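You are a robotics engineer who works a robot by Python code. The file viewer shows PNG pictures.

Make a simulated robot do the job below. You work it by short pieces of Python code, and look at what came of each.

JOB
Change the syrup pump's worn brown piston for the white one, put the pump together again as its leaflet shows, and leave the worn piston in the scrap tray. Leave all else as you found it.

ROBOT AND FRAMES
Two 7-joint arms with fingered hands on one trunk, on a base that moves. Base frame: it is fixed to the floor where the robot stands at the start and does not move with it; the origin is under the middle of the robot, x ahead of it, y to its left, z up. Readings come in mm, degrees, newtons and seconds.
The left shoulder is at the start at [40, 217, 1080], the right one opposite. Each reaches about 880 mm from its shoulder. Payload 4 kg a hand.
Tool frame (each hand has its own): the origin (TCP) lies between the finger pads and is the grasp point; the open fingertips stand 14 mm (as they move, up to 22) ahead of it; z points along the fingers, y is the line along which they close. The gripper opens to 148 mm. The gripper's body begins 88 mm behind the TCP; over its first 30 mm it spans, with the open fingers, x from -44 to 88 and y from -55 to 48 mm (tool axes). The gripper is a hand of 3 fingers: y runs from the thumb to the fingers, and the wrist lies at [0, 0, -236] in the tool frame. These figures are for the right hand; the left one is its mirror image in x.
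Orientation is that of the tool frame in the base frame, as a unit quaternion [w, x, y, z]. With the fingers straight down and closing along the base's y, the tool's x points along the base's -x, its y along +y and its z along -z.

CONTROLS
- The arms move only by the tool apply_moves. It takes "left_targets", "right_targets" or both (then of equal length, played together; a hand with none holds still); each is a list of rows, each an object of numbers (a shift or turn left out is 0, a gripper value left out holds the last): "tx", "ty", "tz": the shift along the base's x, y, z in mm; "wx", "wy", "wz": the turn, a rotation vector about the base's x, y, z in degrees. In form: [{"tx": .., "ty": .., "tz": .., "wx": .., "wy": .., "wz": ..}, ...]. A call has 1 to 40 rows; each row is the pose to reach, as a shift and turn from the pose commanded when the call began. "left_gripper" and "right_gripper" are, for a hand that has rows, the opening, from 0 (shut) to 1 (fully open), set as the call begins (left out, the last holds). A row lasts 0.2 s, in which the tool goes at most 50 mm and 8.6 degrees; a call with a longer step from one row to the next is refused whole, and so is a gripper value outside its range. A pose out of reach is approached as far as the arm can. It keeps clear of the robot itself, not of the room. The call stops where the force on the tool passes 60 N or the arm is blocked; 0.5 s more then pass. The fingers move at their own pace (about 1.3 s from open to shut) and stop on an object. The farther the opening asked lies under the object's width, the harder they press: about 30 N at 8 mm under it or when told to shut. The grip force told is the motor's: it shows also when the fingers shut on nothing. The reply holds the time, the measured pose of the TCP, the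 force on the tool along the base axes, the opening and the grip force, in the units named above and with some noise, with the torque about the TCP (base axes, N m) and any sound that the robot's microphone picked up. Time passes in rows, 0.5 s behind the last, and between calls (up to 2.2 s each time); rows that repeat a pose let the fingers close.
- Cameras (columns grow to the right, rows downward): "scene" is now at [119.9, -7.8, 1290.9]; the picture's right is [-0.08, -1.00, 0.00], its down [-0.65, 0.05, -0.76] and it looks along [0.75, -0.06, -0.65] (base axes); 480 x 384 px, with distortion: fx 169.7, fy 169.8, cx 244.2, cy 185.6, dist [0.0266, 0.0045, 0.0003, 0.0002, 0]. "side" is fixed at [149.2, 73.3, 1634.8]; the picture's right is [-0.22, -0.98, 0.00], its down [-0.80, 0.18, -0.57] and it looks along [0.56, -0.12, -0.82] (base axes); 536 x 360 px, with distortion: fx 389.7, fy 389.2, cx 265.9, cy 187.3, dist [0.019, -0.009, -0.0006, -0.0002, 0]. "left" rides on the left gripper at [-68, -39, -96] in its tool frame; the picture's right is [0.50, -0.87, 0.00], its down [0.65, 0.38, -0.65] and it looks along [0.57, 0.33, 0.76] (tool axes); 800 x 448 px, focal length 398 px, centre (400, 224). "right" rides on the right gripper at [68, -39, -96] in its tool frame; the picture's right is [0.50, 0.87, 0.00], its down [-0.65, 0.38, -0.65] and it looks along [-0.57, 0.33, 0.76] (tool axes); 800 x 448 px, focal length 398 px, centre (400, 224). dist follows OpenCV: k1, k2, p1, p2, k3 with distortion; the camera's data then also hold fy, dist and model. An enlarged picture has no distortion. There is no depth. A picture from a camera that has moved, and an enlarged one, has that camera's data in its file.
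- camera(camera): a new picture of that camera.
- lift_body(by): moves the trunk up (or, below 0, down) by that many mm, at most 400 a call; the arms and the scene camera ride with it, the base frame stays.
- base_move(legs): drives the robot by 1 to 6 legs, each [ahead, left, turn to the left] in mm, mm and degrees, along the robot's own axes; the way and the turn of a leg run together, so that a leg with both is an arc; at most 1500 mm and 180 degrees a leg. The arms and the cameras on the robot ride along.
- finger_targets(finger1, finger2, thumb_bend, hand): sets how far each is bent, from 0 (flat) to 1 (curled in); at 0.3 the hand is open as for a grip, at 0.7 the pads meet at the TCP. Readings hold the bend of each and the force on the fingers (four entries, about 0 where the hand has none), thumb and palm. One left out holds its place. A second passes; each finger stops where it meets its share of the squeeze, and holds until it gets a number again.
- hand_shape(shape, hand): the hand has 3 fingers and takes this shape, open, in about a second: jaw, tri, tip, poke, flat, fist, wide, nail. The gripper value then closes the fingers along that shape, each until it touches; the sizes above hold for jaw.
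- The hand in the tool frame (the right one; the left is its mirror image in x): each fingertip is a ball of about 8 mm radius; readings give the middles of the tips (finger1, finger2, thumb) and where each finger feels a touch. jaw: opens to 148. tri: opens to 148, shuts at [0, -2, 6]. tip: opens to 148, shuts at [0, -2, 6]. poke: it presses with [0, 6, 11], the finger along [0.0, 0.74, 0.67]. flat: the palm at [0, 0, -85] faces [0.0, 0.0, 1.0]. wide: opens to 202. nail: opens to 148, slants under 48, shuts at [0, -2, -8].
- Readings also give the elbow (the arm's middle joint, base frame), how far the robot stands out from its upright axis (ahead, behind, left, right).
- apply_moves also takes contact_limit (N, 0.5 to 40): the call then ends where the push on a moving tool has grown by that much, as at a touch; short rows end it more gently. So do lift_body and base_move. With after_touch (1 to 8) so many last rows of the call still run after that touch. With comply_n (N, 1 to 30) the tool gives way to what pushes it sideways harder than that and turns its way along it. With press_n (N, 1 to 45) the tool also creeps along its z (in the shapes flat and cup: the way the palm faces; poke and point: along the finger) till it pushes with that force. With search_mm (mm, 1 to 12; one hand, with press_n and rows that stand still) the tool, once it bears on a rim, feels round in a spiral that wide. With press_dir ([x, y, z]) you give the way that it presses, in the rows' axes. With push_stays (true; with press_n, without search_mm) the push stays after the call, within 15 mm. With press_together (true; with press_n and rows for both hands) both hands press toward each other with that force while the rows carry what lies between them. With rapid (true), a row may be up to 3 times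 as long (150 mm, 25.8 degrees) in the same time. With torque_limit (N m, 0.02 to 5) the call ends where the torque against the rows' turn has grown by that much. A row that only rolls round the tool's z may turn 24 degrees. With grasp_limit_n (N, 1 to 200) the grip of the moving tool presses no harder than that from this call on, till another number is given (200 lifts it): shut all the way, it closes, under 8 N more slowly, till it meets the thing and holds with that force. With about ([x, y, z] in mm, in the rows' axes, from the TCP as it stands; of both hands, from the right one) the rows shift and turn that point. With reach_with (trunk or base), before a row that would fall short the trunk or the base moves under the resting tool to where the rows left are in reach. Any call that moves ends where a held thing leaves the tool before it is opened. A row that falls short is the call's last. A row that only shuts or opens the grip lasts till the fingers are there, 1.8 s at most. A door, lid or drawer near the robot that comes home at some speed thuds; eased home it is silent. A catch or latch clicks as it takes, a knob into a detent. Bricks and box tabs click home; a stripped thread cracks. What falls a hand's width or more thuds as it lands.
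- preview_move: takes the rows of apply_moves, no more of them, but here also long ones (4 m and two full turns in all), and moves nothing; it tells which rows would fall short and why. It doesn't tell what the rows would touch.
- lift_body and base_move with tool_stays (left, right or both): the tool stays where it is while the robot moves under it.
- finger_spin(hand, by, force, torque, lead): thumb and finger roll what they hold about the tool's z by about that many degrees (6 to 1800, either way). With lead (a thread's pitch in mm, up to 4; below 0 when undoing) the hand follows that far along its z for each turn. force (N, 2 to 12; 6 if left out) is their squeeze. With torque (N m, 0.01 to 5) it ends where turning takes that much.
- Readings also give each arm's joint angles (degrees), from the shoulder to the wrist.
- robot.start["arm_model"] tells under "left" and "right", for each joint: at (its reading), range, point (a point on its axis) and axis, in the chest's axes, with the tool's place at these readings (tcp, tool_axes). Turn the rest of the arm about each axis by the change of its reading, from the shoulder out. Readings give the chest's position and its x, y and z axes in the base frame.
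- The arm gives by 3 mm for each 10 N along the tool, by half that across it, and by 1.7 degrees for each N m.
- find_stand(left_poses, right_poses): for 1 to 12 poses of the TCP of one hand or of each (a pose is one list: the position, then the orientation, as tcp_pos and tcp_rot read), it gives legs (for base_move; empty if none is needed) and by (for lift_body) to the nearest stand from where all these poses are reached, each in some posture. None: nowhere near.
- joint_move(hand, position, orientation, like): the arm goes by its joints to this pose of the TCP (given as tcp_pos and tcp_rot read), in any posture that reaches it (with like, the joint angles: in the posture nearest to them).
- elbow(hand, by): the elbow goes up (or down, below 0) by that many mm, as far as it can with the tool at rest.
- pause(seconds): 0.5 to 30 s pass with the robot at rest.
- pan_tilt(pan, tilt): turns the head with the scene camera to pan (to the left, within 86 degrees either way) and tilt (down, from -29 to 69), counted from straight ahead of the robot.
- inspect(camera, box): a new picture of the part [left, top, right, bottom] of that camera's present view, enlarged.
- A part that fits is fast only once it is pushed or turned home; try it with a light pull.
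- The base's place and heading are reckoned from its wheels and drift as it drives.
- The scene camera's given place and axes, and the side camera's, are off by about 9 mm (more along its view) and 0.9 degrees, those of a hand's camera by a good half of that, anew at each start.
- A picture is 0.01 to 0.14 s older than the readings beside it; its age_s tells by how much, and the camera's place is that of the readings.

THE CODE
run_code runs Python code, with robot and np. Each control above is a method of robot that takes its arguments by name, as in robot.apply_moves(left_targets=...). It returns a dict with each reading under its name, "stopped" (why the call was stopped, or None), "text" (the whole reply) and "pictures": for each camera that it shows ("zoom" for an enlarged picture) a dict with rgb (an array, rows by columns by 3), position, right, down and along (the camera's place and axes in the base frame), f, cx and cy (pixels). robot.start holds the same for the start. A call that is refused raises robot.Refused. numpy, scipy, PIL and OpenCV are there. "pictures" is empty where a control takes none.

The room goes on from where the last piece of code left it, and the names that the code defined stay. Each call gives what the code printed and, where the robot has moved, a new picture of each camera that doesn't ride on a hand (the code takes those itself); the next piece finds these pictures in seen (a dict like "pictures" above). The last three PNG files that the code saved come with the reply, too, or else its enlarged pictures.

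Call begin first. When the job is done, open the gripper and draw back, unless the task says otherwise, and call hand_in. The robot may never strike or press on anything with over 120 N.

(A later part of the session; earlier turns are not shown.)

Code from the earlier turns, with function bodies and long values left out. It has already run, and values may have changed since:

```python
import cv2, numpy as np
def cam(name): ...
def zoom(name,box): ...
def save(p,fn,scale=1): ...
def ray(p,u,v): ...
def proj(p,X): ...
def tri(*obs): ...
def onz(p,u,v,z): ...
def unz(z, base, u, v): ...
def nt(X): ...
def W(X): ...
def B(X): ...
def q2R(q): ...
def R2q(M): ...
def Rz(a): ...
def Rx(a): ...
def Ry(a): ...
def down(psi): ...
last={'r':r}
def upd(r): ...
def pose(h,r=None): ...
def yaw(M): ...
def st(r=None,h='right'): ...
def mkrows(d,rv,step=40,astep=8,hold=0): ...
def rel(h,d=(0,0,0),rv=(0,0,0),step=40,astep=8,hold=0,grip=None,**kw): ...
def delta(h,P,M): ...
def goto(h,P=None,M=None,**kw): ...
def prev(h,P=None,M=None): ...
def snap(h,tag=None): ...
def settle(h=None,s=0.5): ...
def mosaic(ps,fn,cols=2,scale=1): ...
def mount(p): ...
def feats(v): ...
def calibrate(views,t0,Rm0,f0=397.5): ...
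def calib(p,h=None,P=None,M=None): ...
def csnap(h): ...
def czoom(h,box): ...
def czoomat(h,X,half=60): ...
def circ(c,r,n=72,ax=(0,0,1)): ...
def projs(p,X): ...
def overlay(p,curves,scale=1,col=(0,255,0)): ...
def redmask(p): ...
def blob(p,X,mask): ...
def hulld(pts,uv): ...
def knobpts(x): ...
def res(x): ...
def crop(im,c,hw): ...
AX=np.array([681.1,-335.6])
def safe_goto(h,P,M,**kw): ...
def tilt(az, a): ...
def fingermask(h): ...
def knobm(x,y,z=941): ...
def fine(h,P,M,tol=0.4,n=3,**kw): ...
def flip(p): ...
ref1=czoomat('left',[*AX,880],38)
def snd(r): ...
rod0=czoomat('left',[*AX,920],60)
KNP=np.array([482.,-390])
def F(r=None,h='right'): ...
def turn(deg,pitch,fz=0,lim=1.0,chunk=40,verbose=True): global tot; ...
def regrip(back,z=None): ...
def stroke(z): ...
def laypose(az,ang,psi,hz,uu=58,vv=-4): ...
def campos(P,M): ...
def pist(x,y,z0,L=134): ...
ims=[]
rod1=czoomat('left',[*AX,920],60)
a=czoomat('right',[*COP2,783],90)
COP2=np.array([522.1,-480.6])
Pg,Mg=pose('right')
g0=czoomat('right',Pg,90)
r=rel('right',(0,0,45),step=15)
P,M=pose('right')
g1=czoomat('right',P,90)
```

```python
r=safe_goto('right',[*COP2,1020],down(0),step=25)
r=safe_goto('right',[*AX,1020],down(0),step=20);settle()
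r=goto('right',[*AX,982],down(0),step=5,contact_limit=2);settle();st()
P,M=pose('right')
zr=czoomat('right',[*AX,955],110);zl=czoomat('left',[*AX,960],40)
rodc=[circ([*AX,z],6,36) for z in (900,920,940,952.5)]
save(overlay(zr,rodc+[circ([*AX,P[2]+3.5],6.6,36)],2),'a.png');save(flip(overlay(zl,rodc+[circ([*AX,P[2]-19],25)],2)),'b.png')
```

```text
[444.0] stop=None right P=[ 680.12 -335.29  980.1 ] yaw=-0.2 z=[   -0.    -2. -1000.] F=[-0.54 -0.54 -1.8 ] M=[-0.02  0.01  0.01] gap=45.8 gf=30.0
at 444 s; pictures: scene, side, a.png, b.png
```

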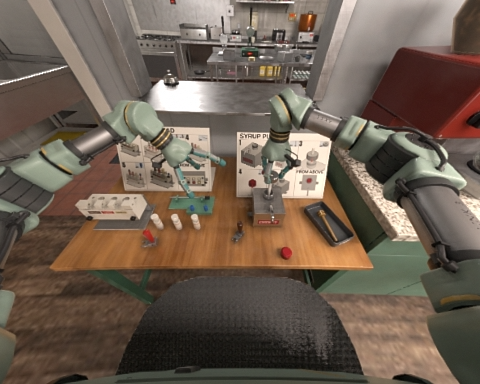

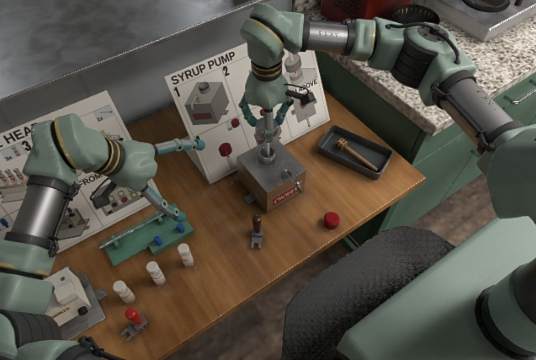

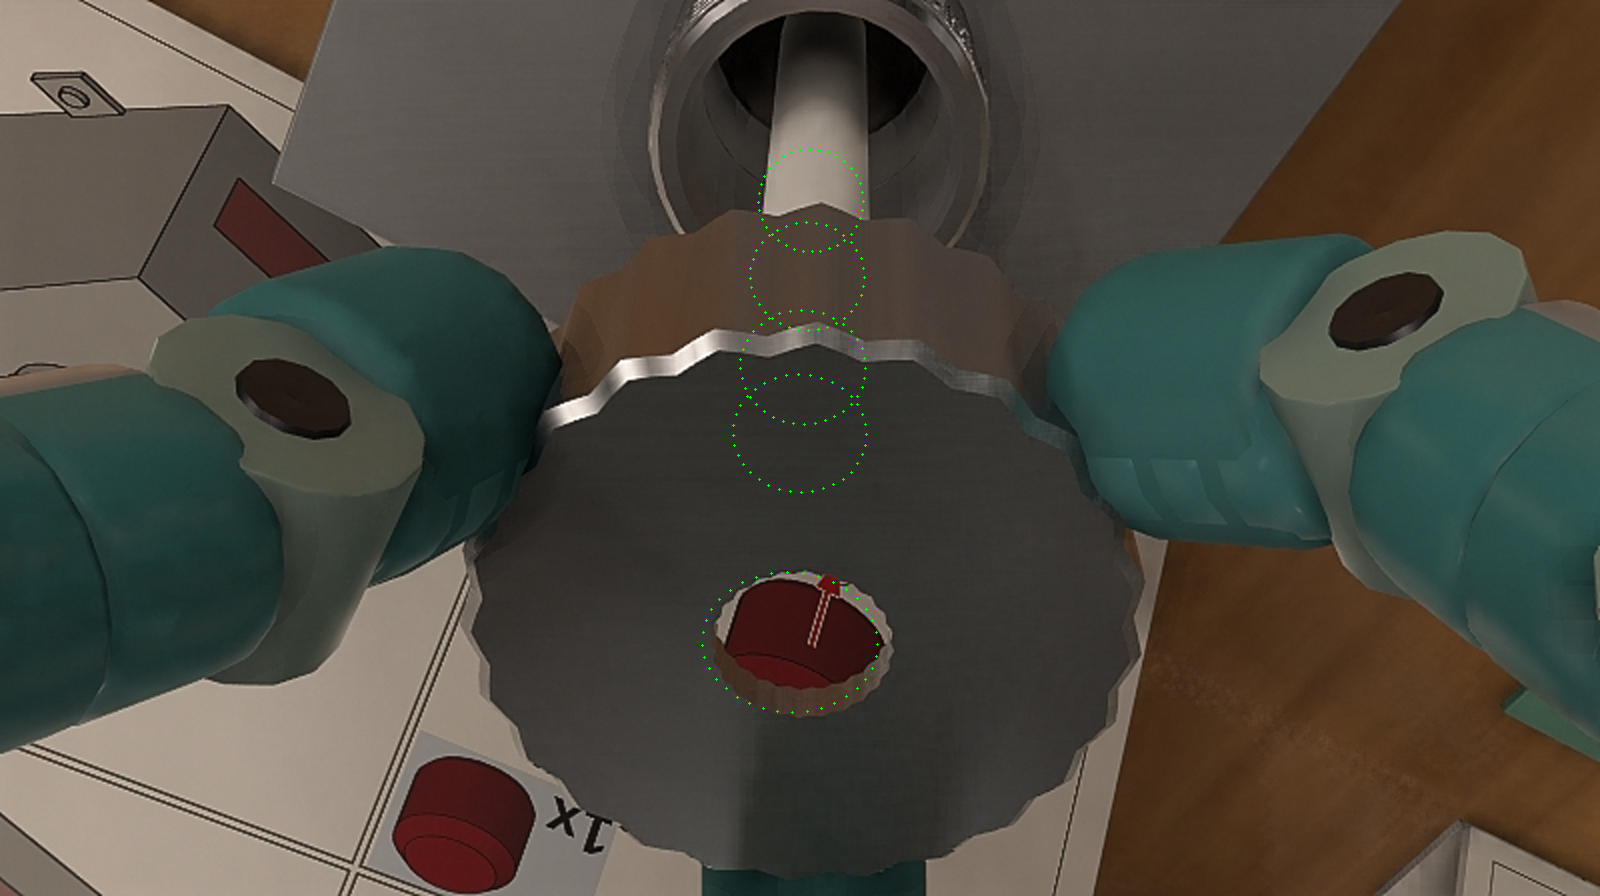

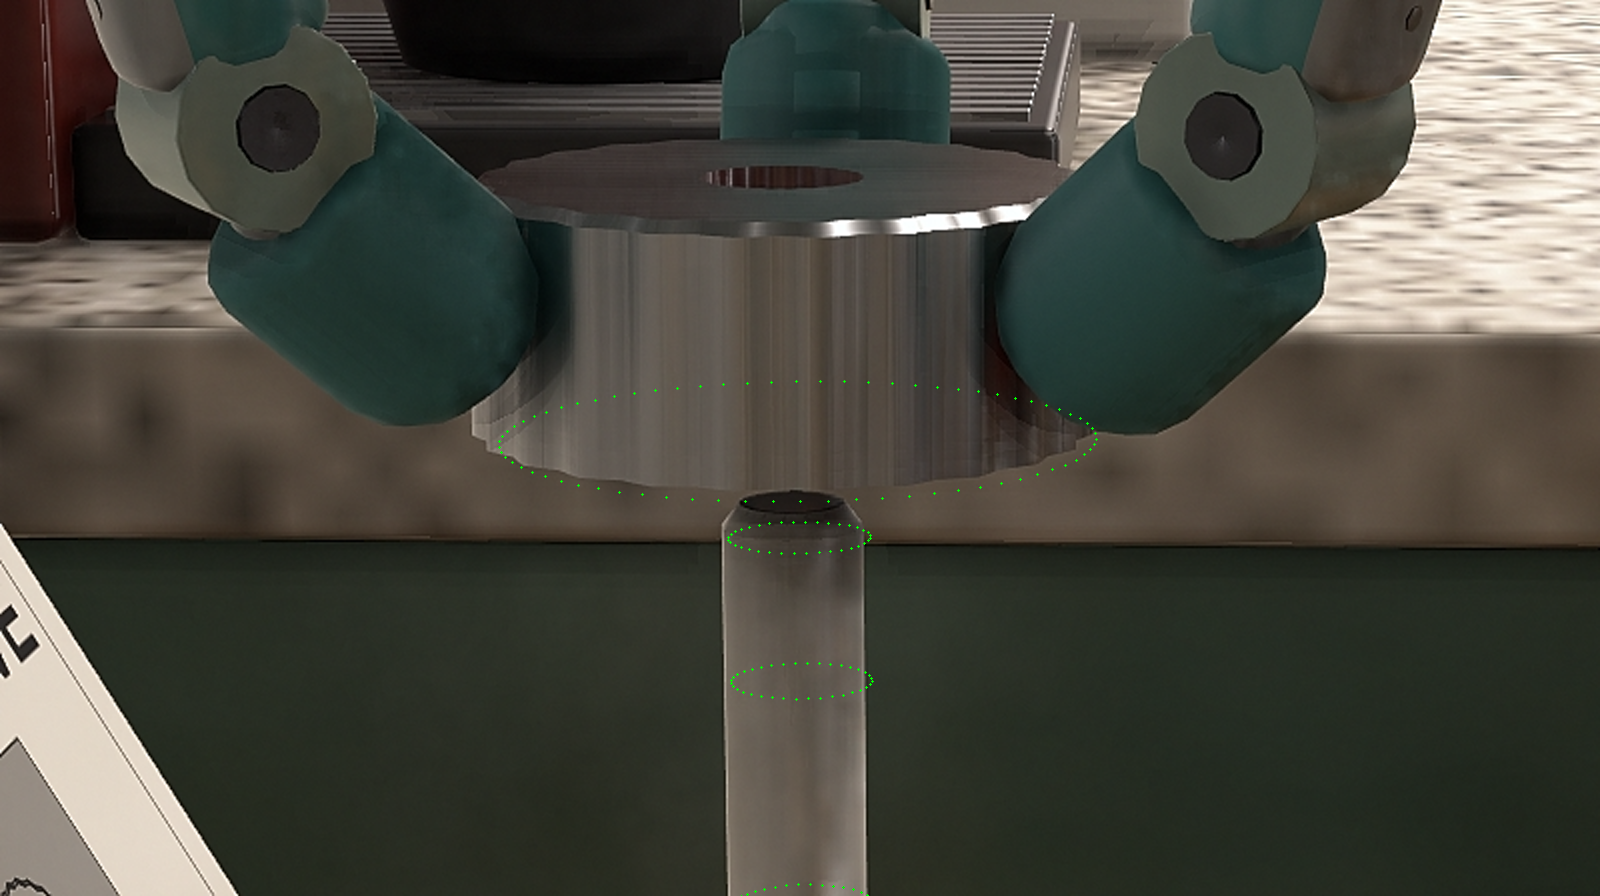

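```python
r=rel('right',(0,-0.3,-20),step=2.5,contact_limit=2.5);st();snd(r)
ims=[]
if not r['stopped']:
  for dz,stp in ((-15,1),(-25,2.5),(-12,1.5),(-20,0.8)):
    f=F();c=np.clip(f[:2]*0.12,-.5,.5)*(np.abs(f[:2])>1.8)
    r=rel('right',(c[0],c[1],dz),step=stp,contact_limit=3); st(); snd(r)
    ims.append(flip(czoomat('left',[*AX,pose('right')[0][2]-10],50)))
    if r['stopped']: break
mosaic(ims[-3:]+[czoomat('right',pose('right')[0],90)],'a.png',2)
```

```text
[446.1] stop=None right P=[ 681.39 -334.29  961.4 ] yaw=-0.2 z=[   -0.    -2. -1000.] F=[ 0.15  0.37 -0.6 ] M=[-0.01  0.04  0.05] gap=45.8 gf=30.1
[449.5] stop=None right P=[ 680.38 -335.72  945.4 ] yaw=-0.2 z=[   -0.    -2. -1000.] F=[-0.28 -0.43 -1.2 ] M=[0.04 0.03 0.  ] gap=45.8 gf=29.5
[452.0] stop=None right P=[ 680.38 -335.18  920.6 ] yaw=-0.2 z=[   -0.    -2. -1000.] F=[-0.24 -0.33 -0.9 ] M=[-0.01  0.05  0.03] gap=45.8 gf=30.4
[454.1] stop=None right P=[ 681.43 -337.12  909.3 ] yaw=-0.2 z=[   -0.    -2. -1000.] F=[-0.09  0.58 -0.4 ] M=[-0.02  0.03  0.  ] gap=45.9 gf=29.9
[458.8] stop=stopped in row 21 (right hand): the force on the tool changed by as much as was asked; the commanded pose now lies on the row's line, as far along as the tool got right P=[ 679.97 -335.66  895.5 ] yaw=-0.2 z=[   -3.    -4. -1000.] F=[-1.1  -1.39 -1.6 ] M=[-0.05  0.04 -0.02] gap=45.9 gf=30.1
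  >> ["stopped in row 21 (right hand): the force on the tool changed by as much as was asked; the commanded pose now lies on the row's line, as far along as the tool got"]
at 459 s; pictures: scene, side, a.png
```

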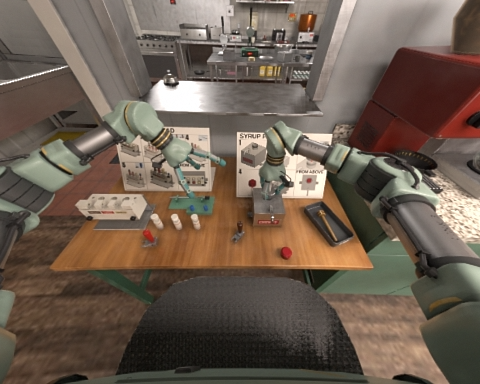

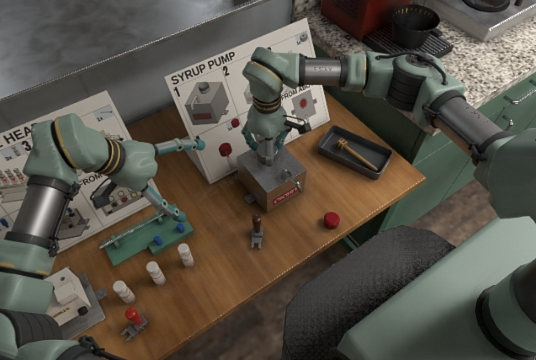

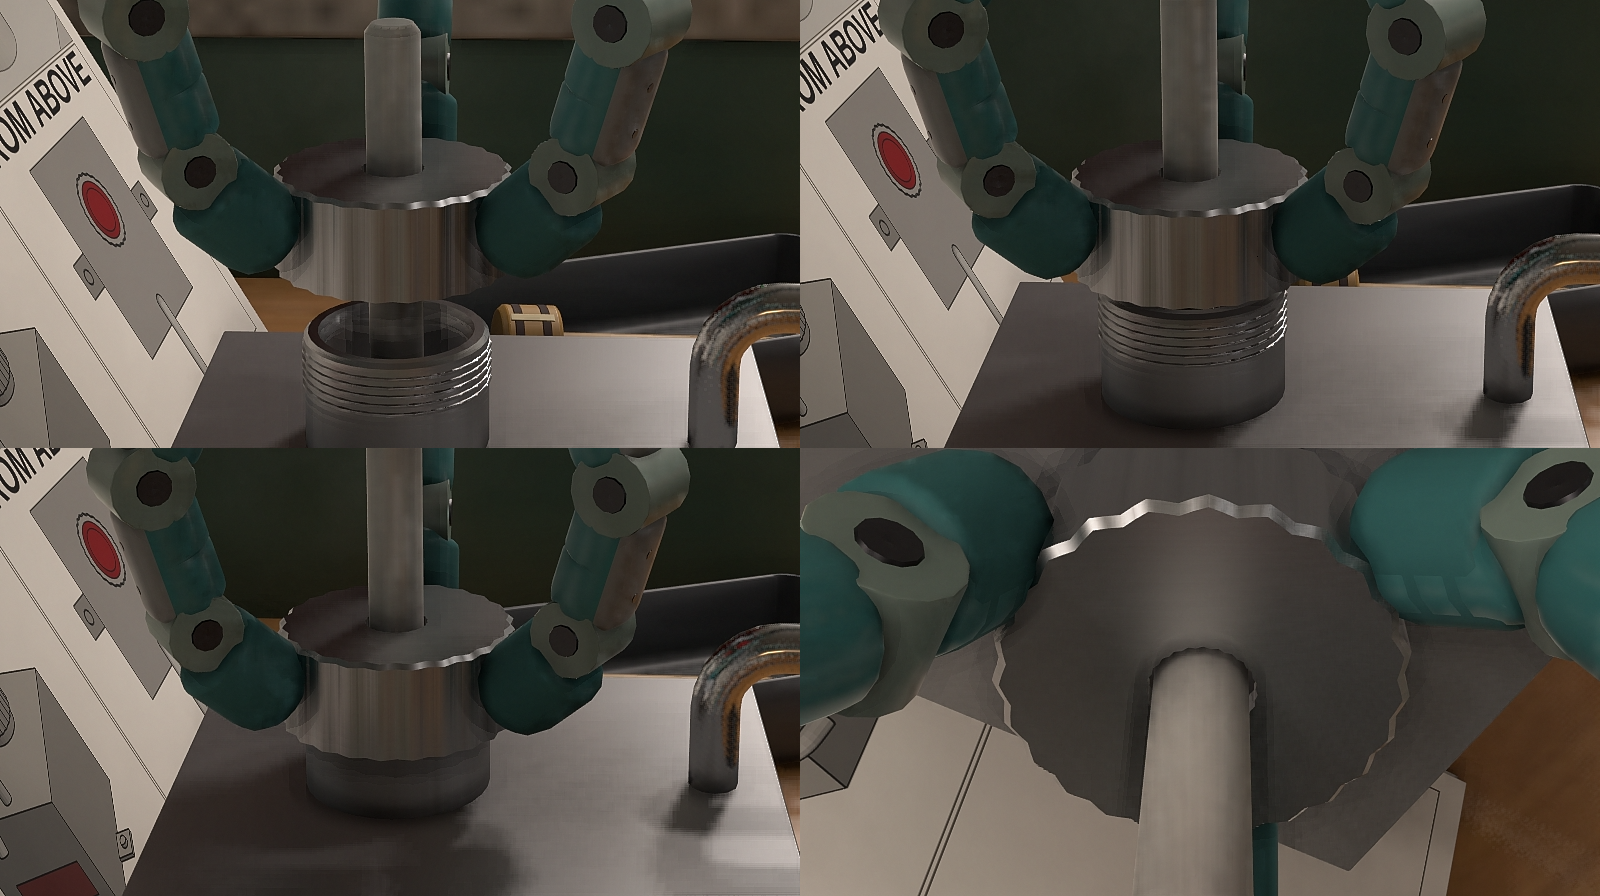

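```python
r=rel('right',(0,0,-1));st()
tot=0
r=turn(250,0,fz=1.5,lim=0.3,chunk=50)
print(r['right_joint angles'])
i0=flip(czoomat('left',[*AX,890],50))
tot=0
if not r['stopped']:
    r=turn(-300,2,fz=3,lim=0.3,chunk=30)
print(r['right_joint angles'])
mosaic([i0,flip(czoomat('left',[*AX,890],50))],'a.png',2)
```

```text
[459.2] stop=None right P=[ 680.01 -335.57  895.5 ] yaw=-0.2 z=[   -3.    -4. -1000.] F=[-1.77 -2.52 -0.6 ] M=[ 0.01  0.07 -0.03] gap=45.9 gf=30.1
50 [460.3] stop=stopped in row 4 (right hand): the torque grew by the amount asked; the commanded pose is now the measured one right P=[ 678.44 -336.77  894.6 ] yaw=7.7 z=[   -8.    -1. -1000.] F=[-3.82 -2.77  1.9 ] M=[-0.03  0.01 -0.27] gap=45.8 gf=30.1
  >> ['stopped in row 4 (right hand): the torque grew by the amount asked; the commanded pose is now the measured one']
[81.8, 20.4, -84.6, 75.5, -133.7, 110.3, 101.1]
[81.8, 20.4, -84.6, 75.5, -133.7, 110.3, 101.1]
at 460 s; pictures: scene, side, a.png
```

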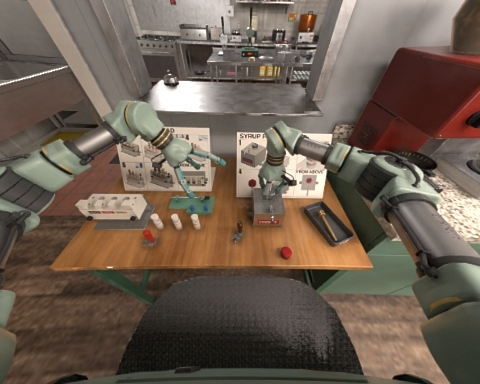

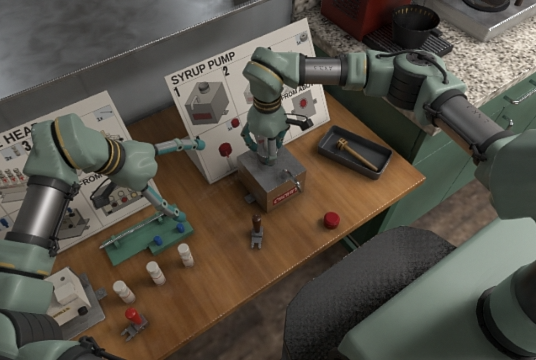

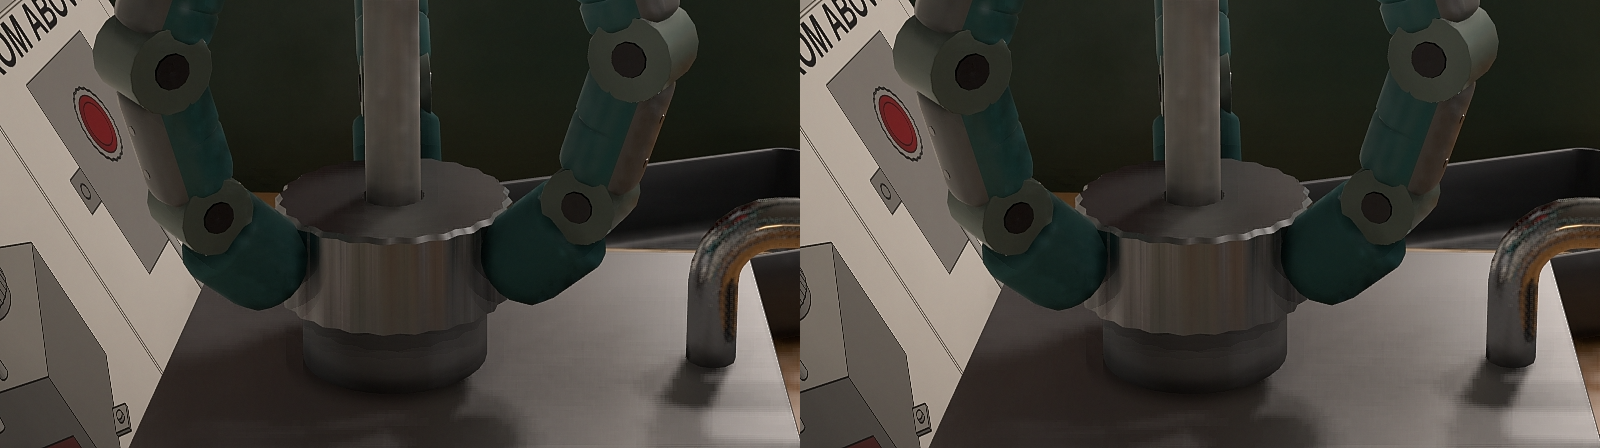

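```python
r=rel('right',(-0.4,-0.3,0),(0,0,-8),astep=2);st();snd(r)
tot=0
r=turn(-50,2,fz=2,lim=0.2,chunk=12.5)
print(r['right_joint angles'])
mosaic([czoomat('right',[*AX,890],90),flip(czoomat('left',[*AX,890],50))],'a.png',2)
```

```text
[461.5] stop=None right P=[ 680.97 -335.85  894.9 ] yaw=0.3 z=[   -6.    -1. -1000.] F=[ 2.36 -0.84 -0.2 ] M=[ 0.02  0.1  -0.03] gap=45.3 gf=30.3
-12 [462.6] stop=None right P=[ 680.73 -335.65  894.8 ] yaw=-12.1 z=[   -6.     2. -1000.] F=[ 3.95 -1.7   2.  ] M=[0.04 0.12 0.05] gap=45.3 gf=29.7
-25 [463.6] stop=None right P=[ 680.51 -335.67  894.8 ] yaw=-24.5 z=[   -6.     7. -1000.] F=[3.49 0.1  1.  ] M=[0.07 0.08 0.07] gap=45.3 gf=30.1
-38 [464.6] stop=None right P=[ 681.4  -334.52  896.2 ] yaw=-36.9 z=[   -8.     9. -1000.] F=[0.47 0.89 0.2 ] M=[ 0.12 -0.04  0.03] gap=45.3 gf=30.4
-50 [465.6] stop=None right P=[ 681.35 -334.39  896.  ] yaw=-49.5 z=[   -3.    10. -1000.] F=[0.47 1.43 2.6 ] M=[ 0.11 -0.01  0.04] gap=45.3 gf=29.8
[77.0, 19.9, -75.9, 75.6, -143.6, 117.7, 153.2]
at 466 s; pictures: scene, side, a.png
```

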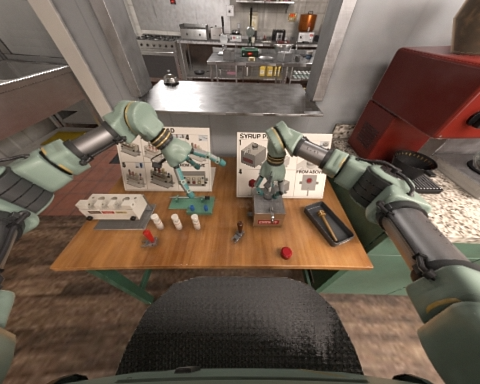

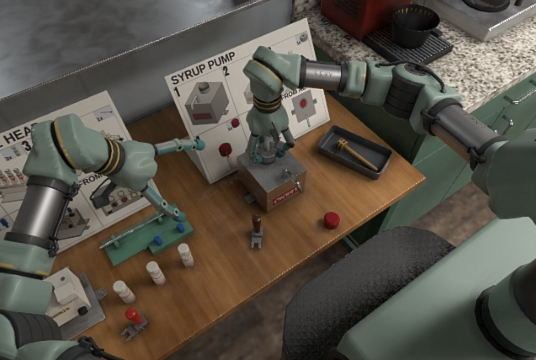

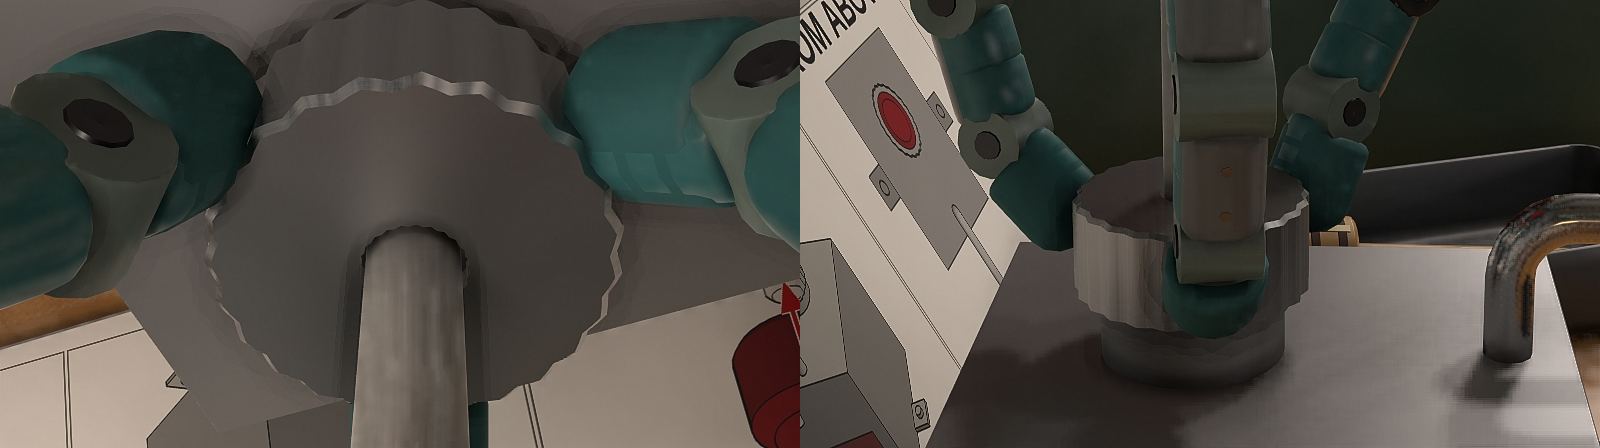

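```python
def regrip2(back,z):
    r=rel('right',grip=0.42,hold=1)
    r=rel('right',(0,0,0),(0,0,back),astep=14)
    if r['stopped']: print('STOP',r['stopped'])
    P,M=pose('right')
    r=goto('right',[*AX,z],down(yaw(M)))
    r=rel('right',grip=0.22,hold=3,grasp_limit_n=40); st(); return r
ims=[]
regrip2(300,894)
r=turn(-300,2,fz=2,lim=0.2,chunk=30); ims.append(flip(czoomat('left',[*AX,890],50)))
if not r['stopped']:
    regrip2(300,892.3)
    r=turn(-300,2,fz=2,lim=0.2,chunk=30); ims.append(flip(czoomat('left',[*AX,890],50)))
mosaic(ims,'a.png',2)
```

```text
[475.3] stop=None right P=[ 680.46 -335.    892.8 ] yaw=-110.2 z=[    0.     0. -1000.] F=[-1.6  -0.22 -0.2 ] M=[ 0.01 -0.03 -0.05] gap=47.0 gf=30.3
-80 [476.8] stop=None right P=[ 680.79 -335.24  892.8 ] yaw=-139.6 z=[    2.     0. -1000.] F=[-2.89  1.38 -3.1 ] M=[-0.01  0.    0.02] gap=47.4 gf=30.0
-110 [478.2] stop=None right P=[ 680.6  -335.16  892.5 ] yaw=-169.8 z=[    2.    -2. -1000.] F=[0.47 1.97 0.4 ] M=[ 0.04 -0.01  0.05] gap=47.4 gf=29.9
-140 [479.6] stop=None right P=[ 680.79 -335.24  892.3 ] yaw=160.1 z=[    3.    -3. -1000.] F=[ 2.42  1.18 -0.2 ] M=[0.04 0.05 0.04] gap=47.4 gf=30.3
-170 [481.0] stop=None right P=[ 682.59 -336.4   891.9 ] yaw=130.3 z=[    2.    -4. -1000.] F=[ 2.12  1.52 -1.2 ] M=[0.02 0.01 0.04] gap=47.4 gf=30.1
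-200 [482.4] stop=None right P=[ 682.66 -336.21  891.7 ] yaw=100.3 z=[   -2.    -4. -1000.] F=[0.34 1.37 0.2 ] M=[0.02 0.01 0.05] gap=47.4 gf=30.4
-230 [483.8] stop=None right P=[ 682.79 -336.16  891.4 ] yaw=70.4 z=[   -5.    -2. -1000.] F=[-0.99 -0.57  1.2 ] M=[ 0.   -0.02  0.05] gap=47.4 gf=30.2
-260 [485.8] stop=None right P=[ 682.11 -335.45  890.8 ] yaw=40.0 z=[   -4.    -3. -1000.] F=[0.43 0.26 1.9 ] M=[ 0.03 -0.02  0.04] gap=47.5 gf=30.4
-290 [487.2] stop=None right P=[ 682.01 -335.41  890.6 ] yaw=10.2 z=[   -2.     0. -1000.] F=[-0.31  1.1   2.  ] M=[ 0.03 -0.03  0.03] gap=47.5 gf=29.6
-320 [488.6] stop=None right P=[ 681.92 -335.37  890.4 ] yaw=-19.9 z=[   -4.     1. -1000.] F=[-1.34  0.43  2.5 ] M=[ 0.02 -0.01  0.05] gap=47.5 gf=29.7
-350 [490.0] stop=None right P=[ 681.53 -335.    889.7 ] yaw=-49.7 z=[   -4.     1. -1000.] F=[-0.63  1.65  2.5 ] M=[ 0.   -0.08  0.02] gap=47.5 gf=29.9
[498.4] stop=None right P=[ 681.07 -335.35  891.2 ] yaw=-109.9 z=[    4.     2. -1000.] F=[-1.63  0.77  0.5 ] M=[ 0.    0.   -0.01] gap=43.0 gf=30.0
-380 [500.0] stop=None right P=[ 681.29 -335.33  890.9 ] yaw=-140.0 z=[    4.     1. -1000.] F=[-0.72  2.23 -0.1 ] M=[0.08 0.01 0.05] gap=43.0 gf=30.0
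-410 [501.5] stop=None right P=[ 681.59 -335.13  890.8 ] yaw=-170.2 z=[    6.    -3. -1000.] F=[ 3.09  2.31 -1.2 ] M=[0.05 0.04 0.03] gap=42.9 gf=30.3
-440 [503.0] stop=None right P=[ 682.48 -335.6   890.7 ] yaw=160.1 z=[    2.    -1. -1000.] F=[1.8 1.  0.1] M=[ 0.03 -0.    0.04] gap=42.9 gf=29.8
-470 [504.4] stop=None right P=[ 682.85 -335.75  890.5 ] yaw=130.0 z=[    2.    -1. -1000.] F=[ 2.72 -2.07  0.4 ] M=[0.02 0.   0.06] gap=42.9 gf=29.5
-500 [505.8] stop=None right P=[ 682.42 -336.54  889.2 ] yaw=100.1 z=[    1.    -4. -1000.] F=[ 1.74 -1.03  1.2 ] M=[ 0.05 -0.02  0.04] gap=43.1 gf=29.8
-530 [507.3] stop=None right P=[ 682.36 -336.95  889.  ] yaw=70.3 z=[   -1.    -7. -1000.] F=[ 0.27 -2.27  1.2 ] M=[ 0.05 -0.04  0.03] gap=43.1 gf=29.8
-560 [508.7] stop=None right P=[ 682.14 -336.43  890.1 ] yaw=40.2 z=[   -4.    -3. -1000.] F=[-1.03 -2.28  1.3 ] M=[-0.   -0.03  0.06] gap=43.0 gf=29.7
-590 [510.1] stop=None right P=[ 681.83 -336.41  889.9 ] yaw=10.2 z=[   -6.    -1. -1000.] F=[-1.81 -2.07  1.  ] M=[-0.05 -0.05  0.06] gap=43.0 gf=29.9
-620 [511.5] stop=None right P=[ 679.69 -336.09  890.4 ] yaw=-19.9 z=[   -3.    -1. -1000.] F=[-0.63 -0.5   2.3 ] M=[-0.02 -0.01  0.05] gap=43.0 gf=30.0
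-650 [513.0] stop=None right P=[ 679.62 -335.74  890.2 ] yaw=-49.8 z=[    1.     2. -1000.] F=[-1.87  0.43  1.2 ] M=[-0.    0.08  0.04] gap=43.0 gf=29.6
at 513 s; pictures: scene, side, a.png
```

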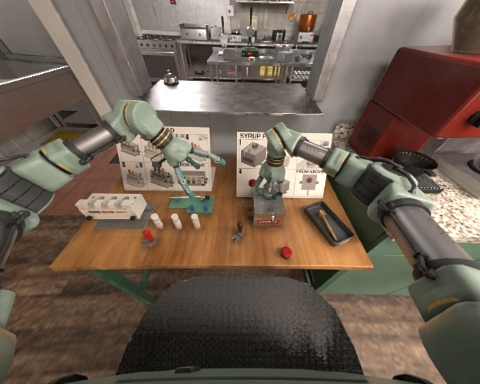

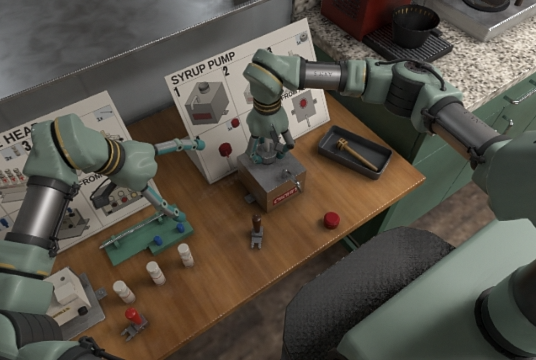

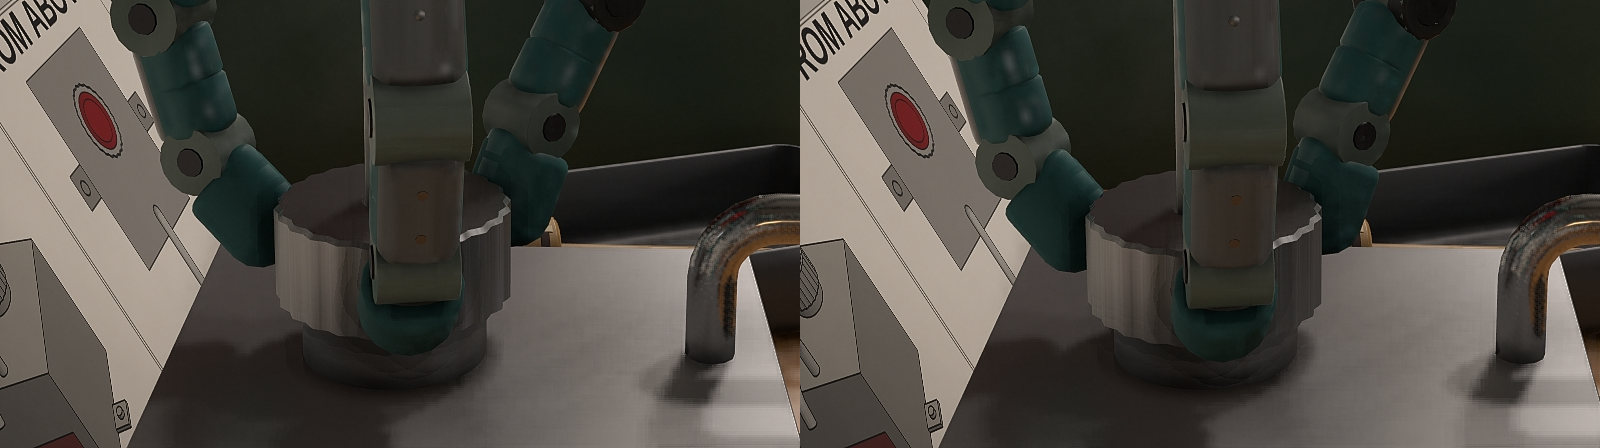

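```python
ims=[]
regrip2(300,889.5); print(last['r']['right_fingertips'])
r=turn(-300,2,fz=2,lim=0.2,chunk=30); ims.append(flip(czoomat('left',[*AX,890],50)))
if not r['stopped']:
    regrip2(300,888)
    r=turn(-90,2,fz=2,lim=0.2,chunk=15); ims.append(flip(czoomat('left',[*AX,890],50)))
ims.append(czoomat('right',[*AX,885],90))
mosaic(ims,'a.png',2)
```

```text
[522.2] stop=None right P=[ 680.18 -335.42  889.6 ] yaw=-109.9 z=[    5.    -2. -1000.] F=[-0.02  0.76 -2.4 ] M=[-0.01  0.    0.02] gap=44.7 gf=30.7
[[27.8, 15.4, 5.6], [-25.7, 15.1, 5.8], [-0.1, -27.4, 4.8]]
-680 [523.6] stop=None right P=[ 680.36 -334.96  889.5 ] yaw=-139.9 z=[    2.    -2. -1000.] F=[ 1.18  1.57 -0.2 ] M=[ 0.   -0.02  0.03] gap=44.7 gf=30.3
-710 [525.0] stop=None right P=[ 680.85 -334.83  889.5 ] yaw=-170.0 z=[   -0.    -4. -1000.] F=[2.12 1.52 0.2 ] M=[ 0.01 -0.01  0.06] gap=44.7 gf=30.3
-740 [526.4] stop=None right P=[ 681.42 -334.74  889.3 ] yaw=160.1 z=[    2.    -1. -1000.] F=[3.42 0.99 0.4 ] M=[-0.07 -0.01  0.1 ] gap=44.7 gf=30.0
-770 [527.9] stop=None right P=[ 682.15 -334.82  888.1 ] yaw=130.1 z=[    3.    -2. -1000.] F=[ 4.11  1.9  -0.1 ] M=[0.04 0.05 0.04] gap=44.7 gf=29.8
-800 [529.4] stop=None right P=[ 682.44 -336.77  888.5 ] yaw=100.1 z=[   -0.    -3. -1000.] F=[ 1.82 -1.38 -0.3 ] M=[ 0.01 -0.02  0.03] gap=44.7 gf=30.0
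-830 [530.9] stop=None right P=[ 682.53 -337.34  888.3 ] yaw=69.9 z=[   -3.    -3. -1000.] F=[ 1.94 -2.94  0.5 ] M=[ 0.02 -0.01  0.05] gap=44.7 gf=29.8
-860 [532.3] stop=None right P=[ 682.06 -337.69  888.7 ] yaw=40.1 z=[   -4.    -1. -1000.] F=[ 2.03 -3.52  0.2 ] M=[ 0.07 -0.03  0.04] gap=44.7 gf=29.9
-890 [533.7] stop=None right P=[ 681.69 -338.08  888.5 ] yaw=9.9 z=[   -2.    -2. -1000.] F=[-1.07 -2.37 -0.2 ] M=[ 0.01 -0.05  0.07] gap=44.8 gf=30.5
-920 [535.2] stop=None right P=[ 682.64 -337.07  887.2 ] yaw=-19.7 z=[   -7.    -2. -1000.] F=[-0.34 -2.99 -0.6 ] M=[-0.01 -0.04  0.07] gap=44.8 gf=30.3
-950 [536.6] stop=None right P=[ 682.23 -337.01  886.9 ] yaw=-50.0 z=[   -6.     5. -1000.] F=[-3.27 -1.7   0.  ] M=[-0.05 -0.04  0.01] gap=44.8 gf=29.3
[546.1] stop=None right P=[ 682.25 -336.15  888.5 ] yaw=-109.9 z=[   -1.     6. -1000.] F=[-1.58  0.1   0.3 ] M=[ 0.01 -0.07 -0.03] gap=46.3 gf=30.4
-965 [547.8] stop=None right P=[ 681.99 -336.26  888.6 ] yaw=-124.8 z=[   -2.     6. -1000.] F=[ 1.14  1.48 -1.6 ] M=[ 0.02 -0.06  0.02] gap=46.3 gf=30.1
-980 [548.9] stop=None right P=[ 681.98 -336.04  888.4 ] yaw=-139.7 z=[   -1.     4. -1000.] F=[ 0.88  0.83 -0.8 ] M=[ 0.03 -0.03  0.04] gap=46.3 gf=30.1
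-995 [549.9] stop=None right P=[ 681.92 -335.91  888.3 ] yaw=-154.8 z=[    2.     2. -1000.] F=[ 1.48  2.32 -0.4 ] M=[ 0.03 -0.06  0.04] gap=46.3 gf=30.4
-1010 [550.9] stop=None right P=[ 681.86 -335.78  888.3 ] yaw=-169.8 z=[    0.     2. -1000.] F=[ 1.93 -0.03  0.  ] M=[-0.01 -0.05  0.04] gap=46.3 gf=30.1
-1025 [551.9] stop=None right P=[ 681.62 -336.11  887.7 ] yaw=175.2 z=[    2.    -0. -1000.] F=[ 3.59  1.68 -0.3 ] M=[ 0.01 -0.06  0.02] gap=46.3 gf=30.4
-1040 [553.0] stop=None right P=[ 681.88 -336.    887.5 ] yaw=160.2 z=[    6.    -0. -1000.] F=[-0.91  0.15  0.4 ] M=[0.   0.03 0.08] gap=46.3 gf=29.6
at 553 s; pictures: scene, side, a.png
```

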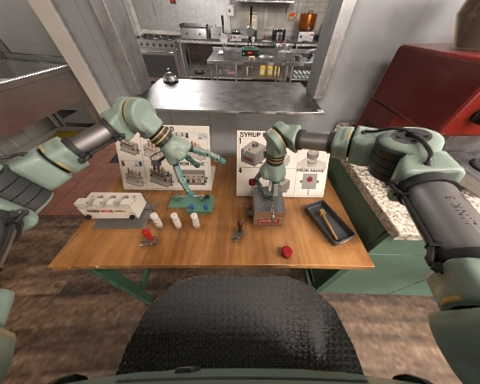

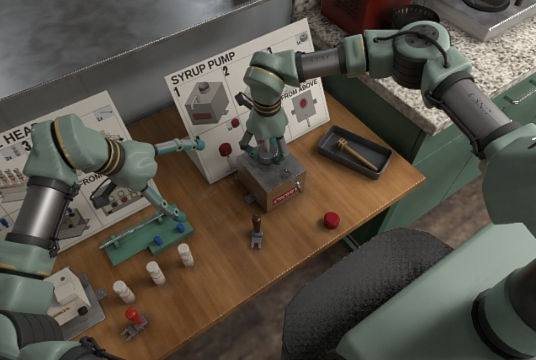

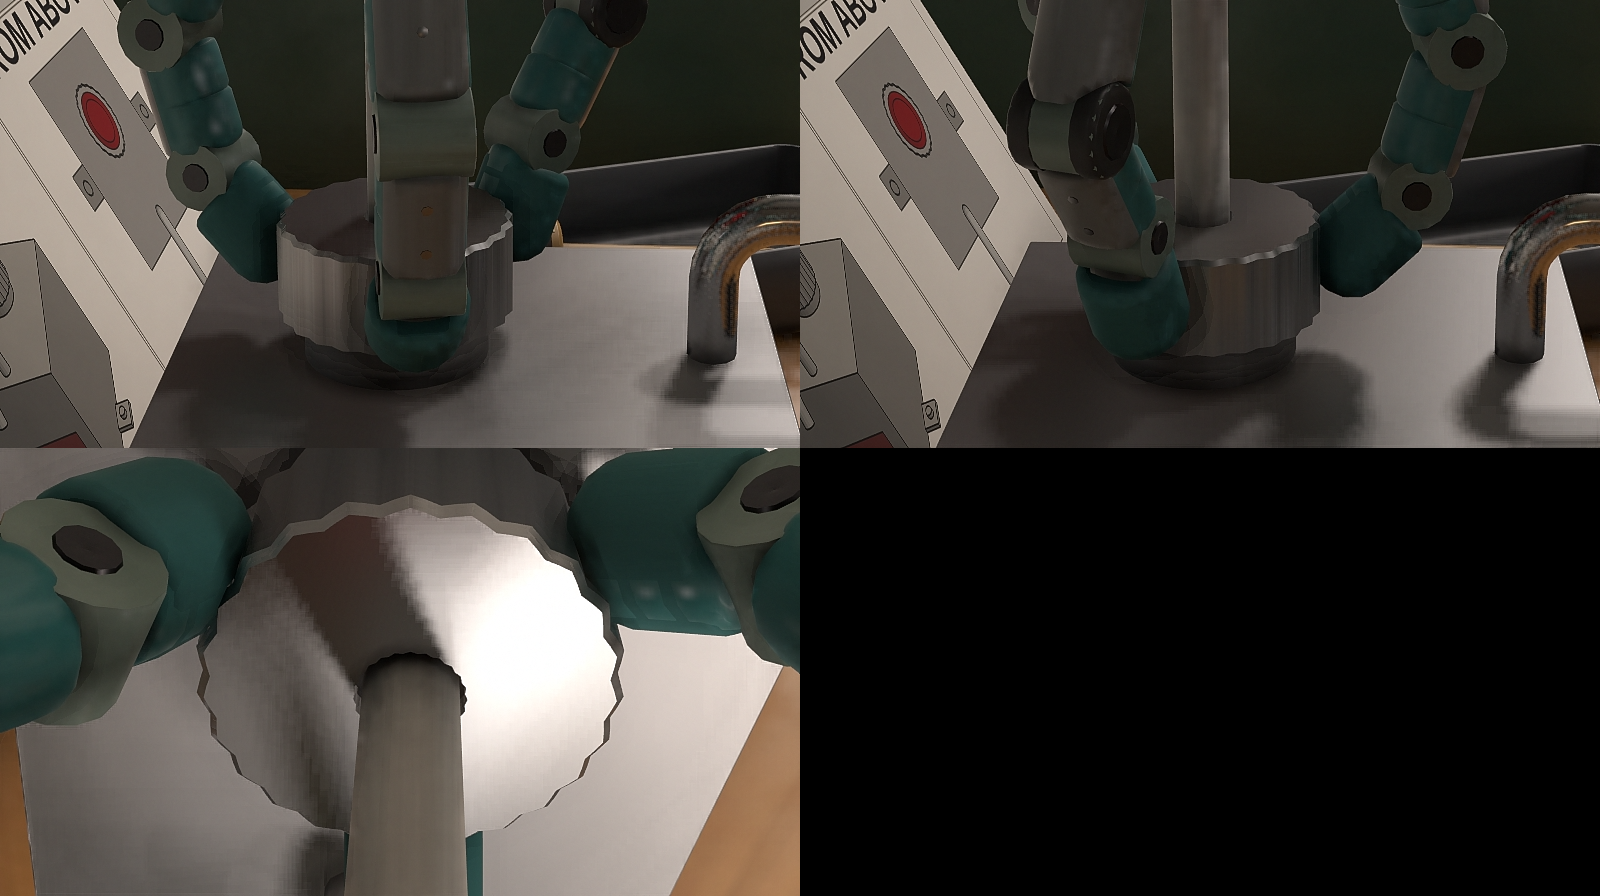

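```python
for k in range(24):
    f=F(); c=np.clip(np.array([f[0]*0.1,f[1]*0.1,(f[2]-1)*0.1]),-.5,.5); c[:2]*=(np.abs(f[:2])>2)
    r=rel('right',c,(0,0,-5),astep=1.7,hold=1,torque_limit=0.35); tot-=5
    print(tot,end=' ');st();snd(r)
    if r['stopped'] or r['right_moment'][2]>0.45: break
mosaic([czoomat('right',[*AX,885],90),flip(czoomat('left',[*AX,890],50))],'a.png',2)
```

```text
-1045.0 [554.0] stop=None right P=[ 682.01 -335.95  887.5 ] yaw=155.4 z=[    1.    -3. -1000.] F=[-2.26  1.88  0.  ] M=[ 0.05 -0.    0.06] gap=46.3 gf=30.2
-1050.0 [555.6] stop=None right P=[ 681.81 -336.19  887.3 ] yaw=150.2 z=[   -1.    -2. -1000.] F=[-0.01 -1.62  0.3 ] M=[0.06 0.01 0.05] gap=46.9 gf=30.4
-1055.0 [556.5] stop=None right P=[ 680.97 -336.39  886.9 ] yaw=145.3 z=[    4.    -0. -1000.] F=[ 0.4  -2.75  1.1 ] M=[0.02 0.01 0.07] gap=46.9 gf=29.7
-1060.0 [558.0] stop=None right P=[ 681.03 -336.52  886.8 ] yaw=140.3 z=[    5.     1. -1000.] F=[-0.89  1.54  1.4 ] M=[0.07 0.01 0.05] gap=47.0 gf=30.1
-1065.0 [559.0] stop=None right P=[ 681.06 -336.43  886.7 ] yaw=135.4 z=[    0.     0. -1000.] F=[-2.88  0.62  3.4 ] M=[ 0.05 -0.01  0.15] gap=47.0 gf=29.8
-1070.0 [560.0] stop=None right P=[ 680.92 -336.26  886.7 ] yaw=130.6 z=[    4.    -1. -1000.] F=[-1.87  0.97  3.1 ] M=[0.02 0.03 0.23] gap=47.2 gf=29.6
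-1075.0 [561.0] stop=None right P=[ 680.92 -336.26  886.7 ] yaw=125.6 z=[    3.     0. -1000.] F=[-1.76  0.71  0.5 ] M=[ 0.04 -0.04  0.29] gap=47.2 gf=29.8
-1080.0 [561.9] stop=None right P=[ 680.92 -336.26  886.7 ] yaw=120.9 z=[    1.     2. -1000.] F=[-2.37  3.22  0.4 ] M=[-0.02  0.01  0.35] gap=47.2 gf=30.5
-1085.0 [562.8] stop=None right P=[ 680.99 -336.08  886.7 ] yaw=115.9 z=[    3.    -3. -1000.] F=[-1.42  2.08  0.4 ] M=[ 0.05 -0.03  0.34] gap=47.2 gf=30.0
-1090.0 [564.2] stop=None right P=[ 681.14 -335.17  886.6 ] yaw=111.3 z=[    3.    -3. -1000.] F=[-0.94  1.67  3.3 ] M=[-0.02 -0.08  0.69] gap=47.5 gf=30.5
at 564 s; pictures: scene, side, a.png
```

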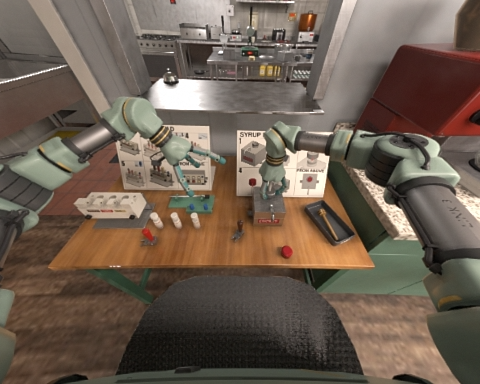

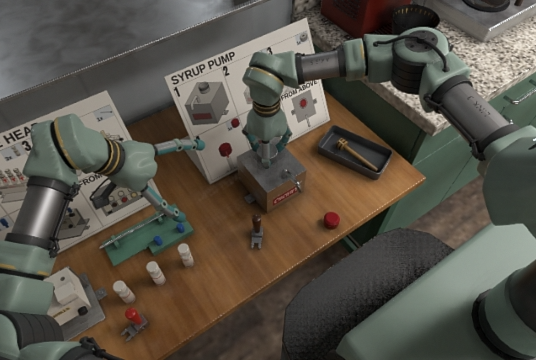

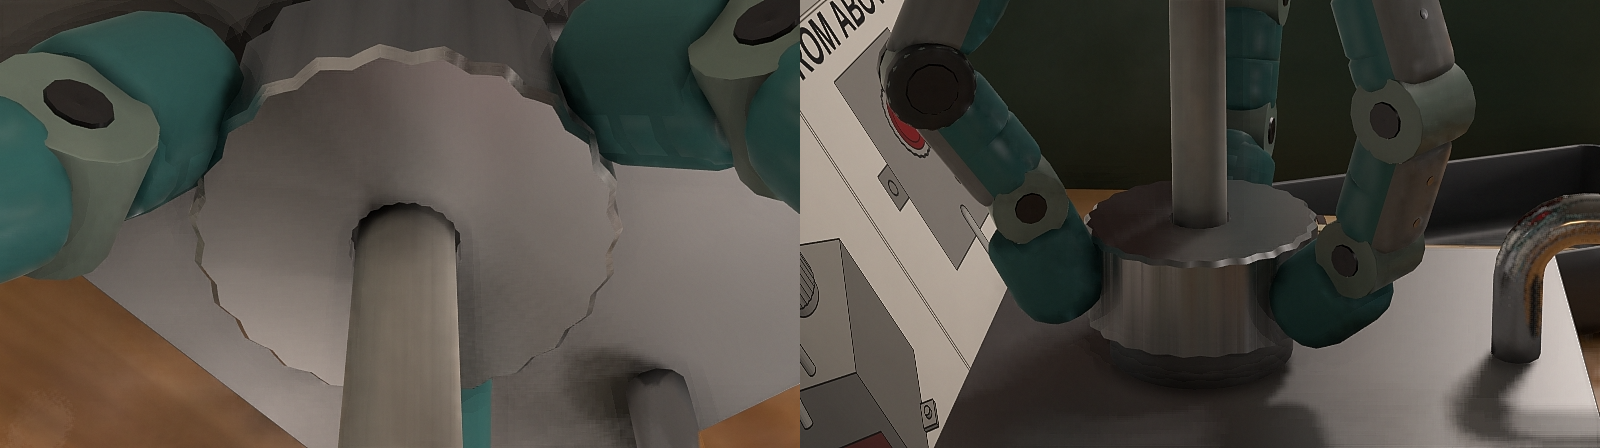

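```python
r=rel('right',grip=0.43,hold=2);st();snd(r)
r=rel('right',(0,0,40),step=8,contact_limit=4);r=rel('right',(0,0,85),step=15,contact_limit=4);st()
r=safe_goto('right',[600,-380,1015],down(0),step=20);settle()
now1=czoomat('left',[*AX,880],38)
r=safe_goto('right',[*KNP,1000],down(0),step=25,grip=0.42)
r=safe_goto('right',[*KNP,835],down(0),step=25);settle();st()
a=czoomat('right',[*KNP,780],90)
def knobm(x,y,z): return [circ([x,y,z],20),circ([x,y,z+22.5],20),circ([x,y,z+29],15.5)]
mosaic([flip(ref1),flip(now1),overlay(a,knobm(*KNP,761))],'a.png',2)
```

```text
[565.8] stop=None right P=[ 681.39 -334.83  885.8 ] yaw=110.2 z=[    3.    -0. -1000.] F=[-0.15 -0.91 -0.4 ] M=[-0.   -0.03  0.02] gap=62.9 gf=0.1
[571.9] stop=None right P=[ 680.6 -335.7 1010.9] yaw=110.2 z=[   -0.    -3. -1000.] F=[ 0.05 -0.67 -0.7 ] M=[-0.01 -0.03  0.03] gap=62.9 gf=0.0
[580.6] stop=None right P=[ 481.5  -389.64  835.5 ] yaw=0.3 z=[    0.     0. -1000.] F=[ 0.26 -0.43  0.2 ] M=[ 0.03 -0.    0.03] gap=62.1 gf=0.0
at 581 s; pictures: scene, side, a.png
```

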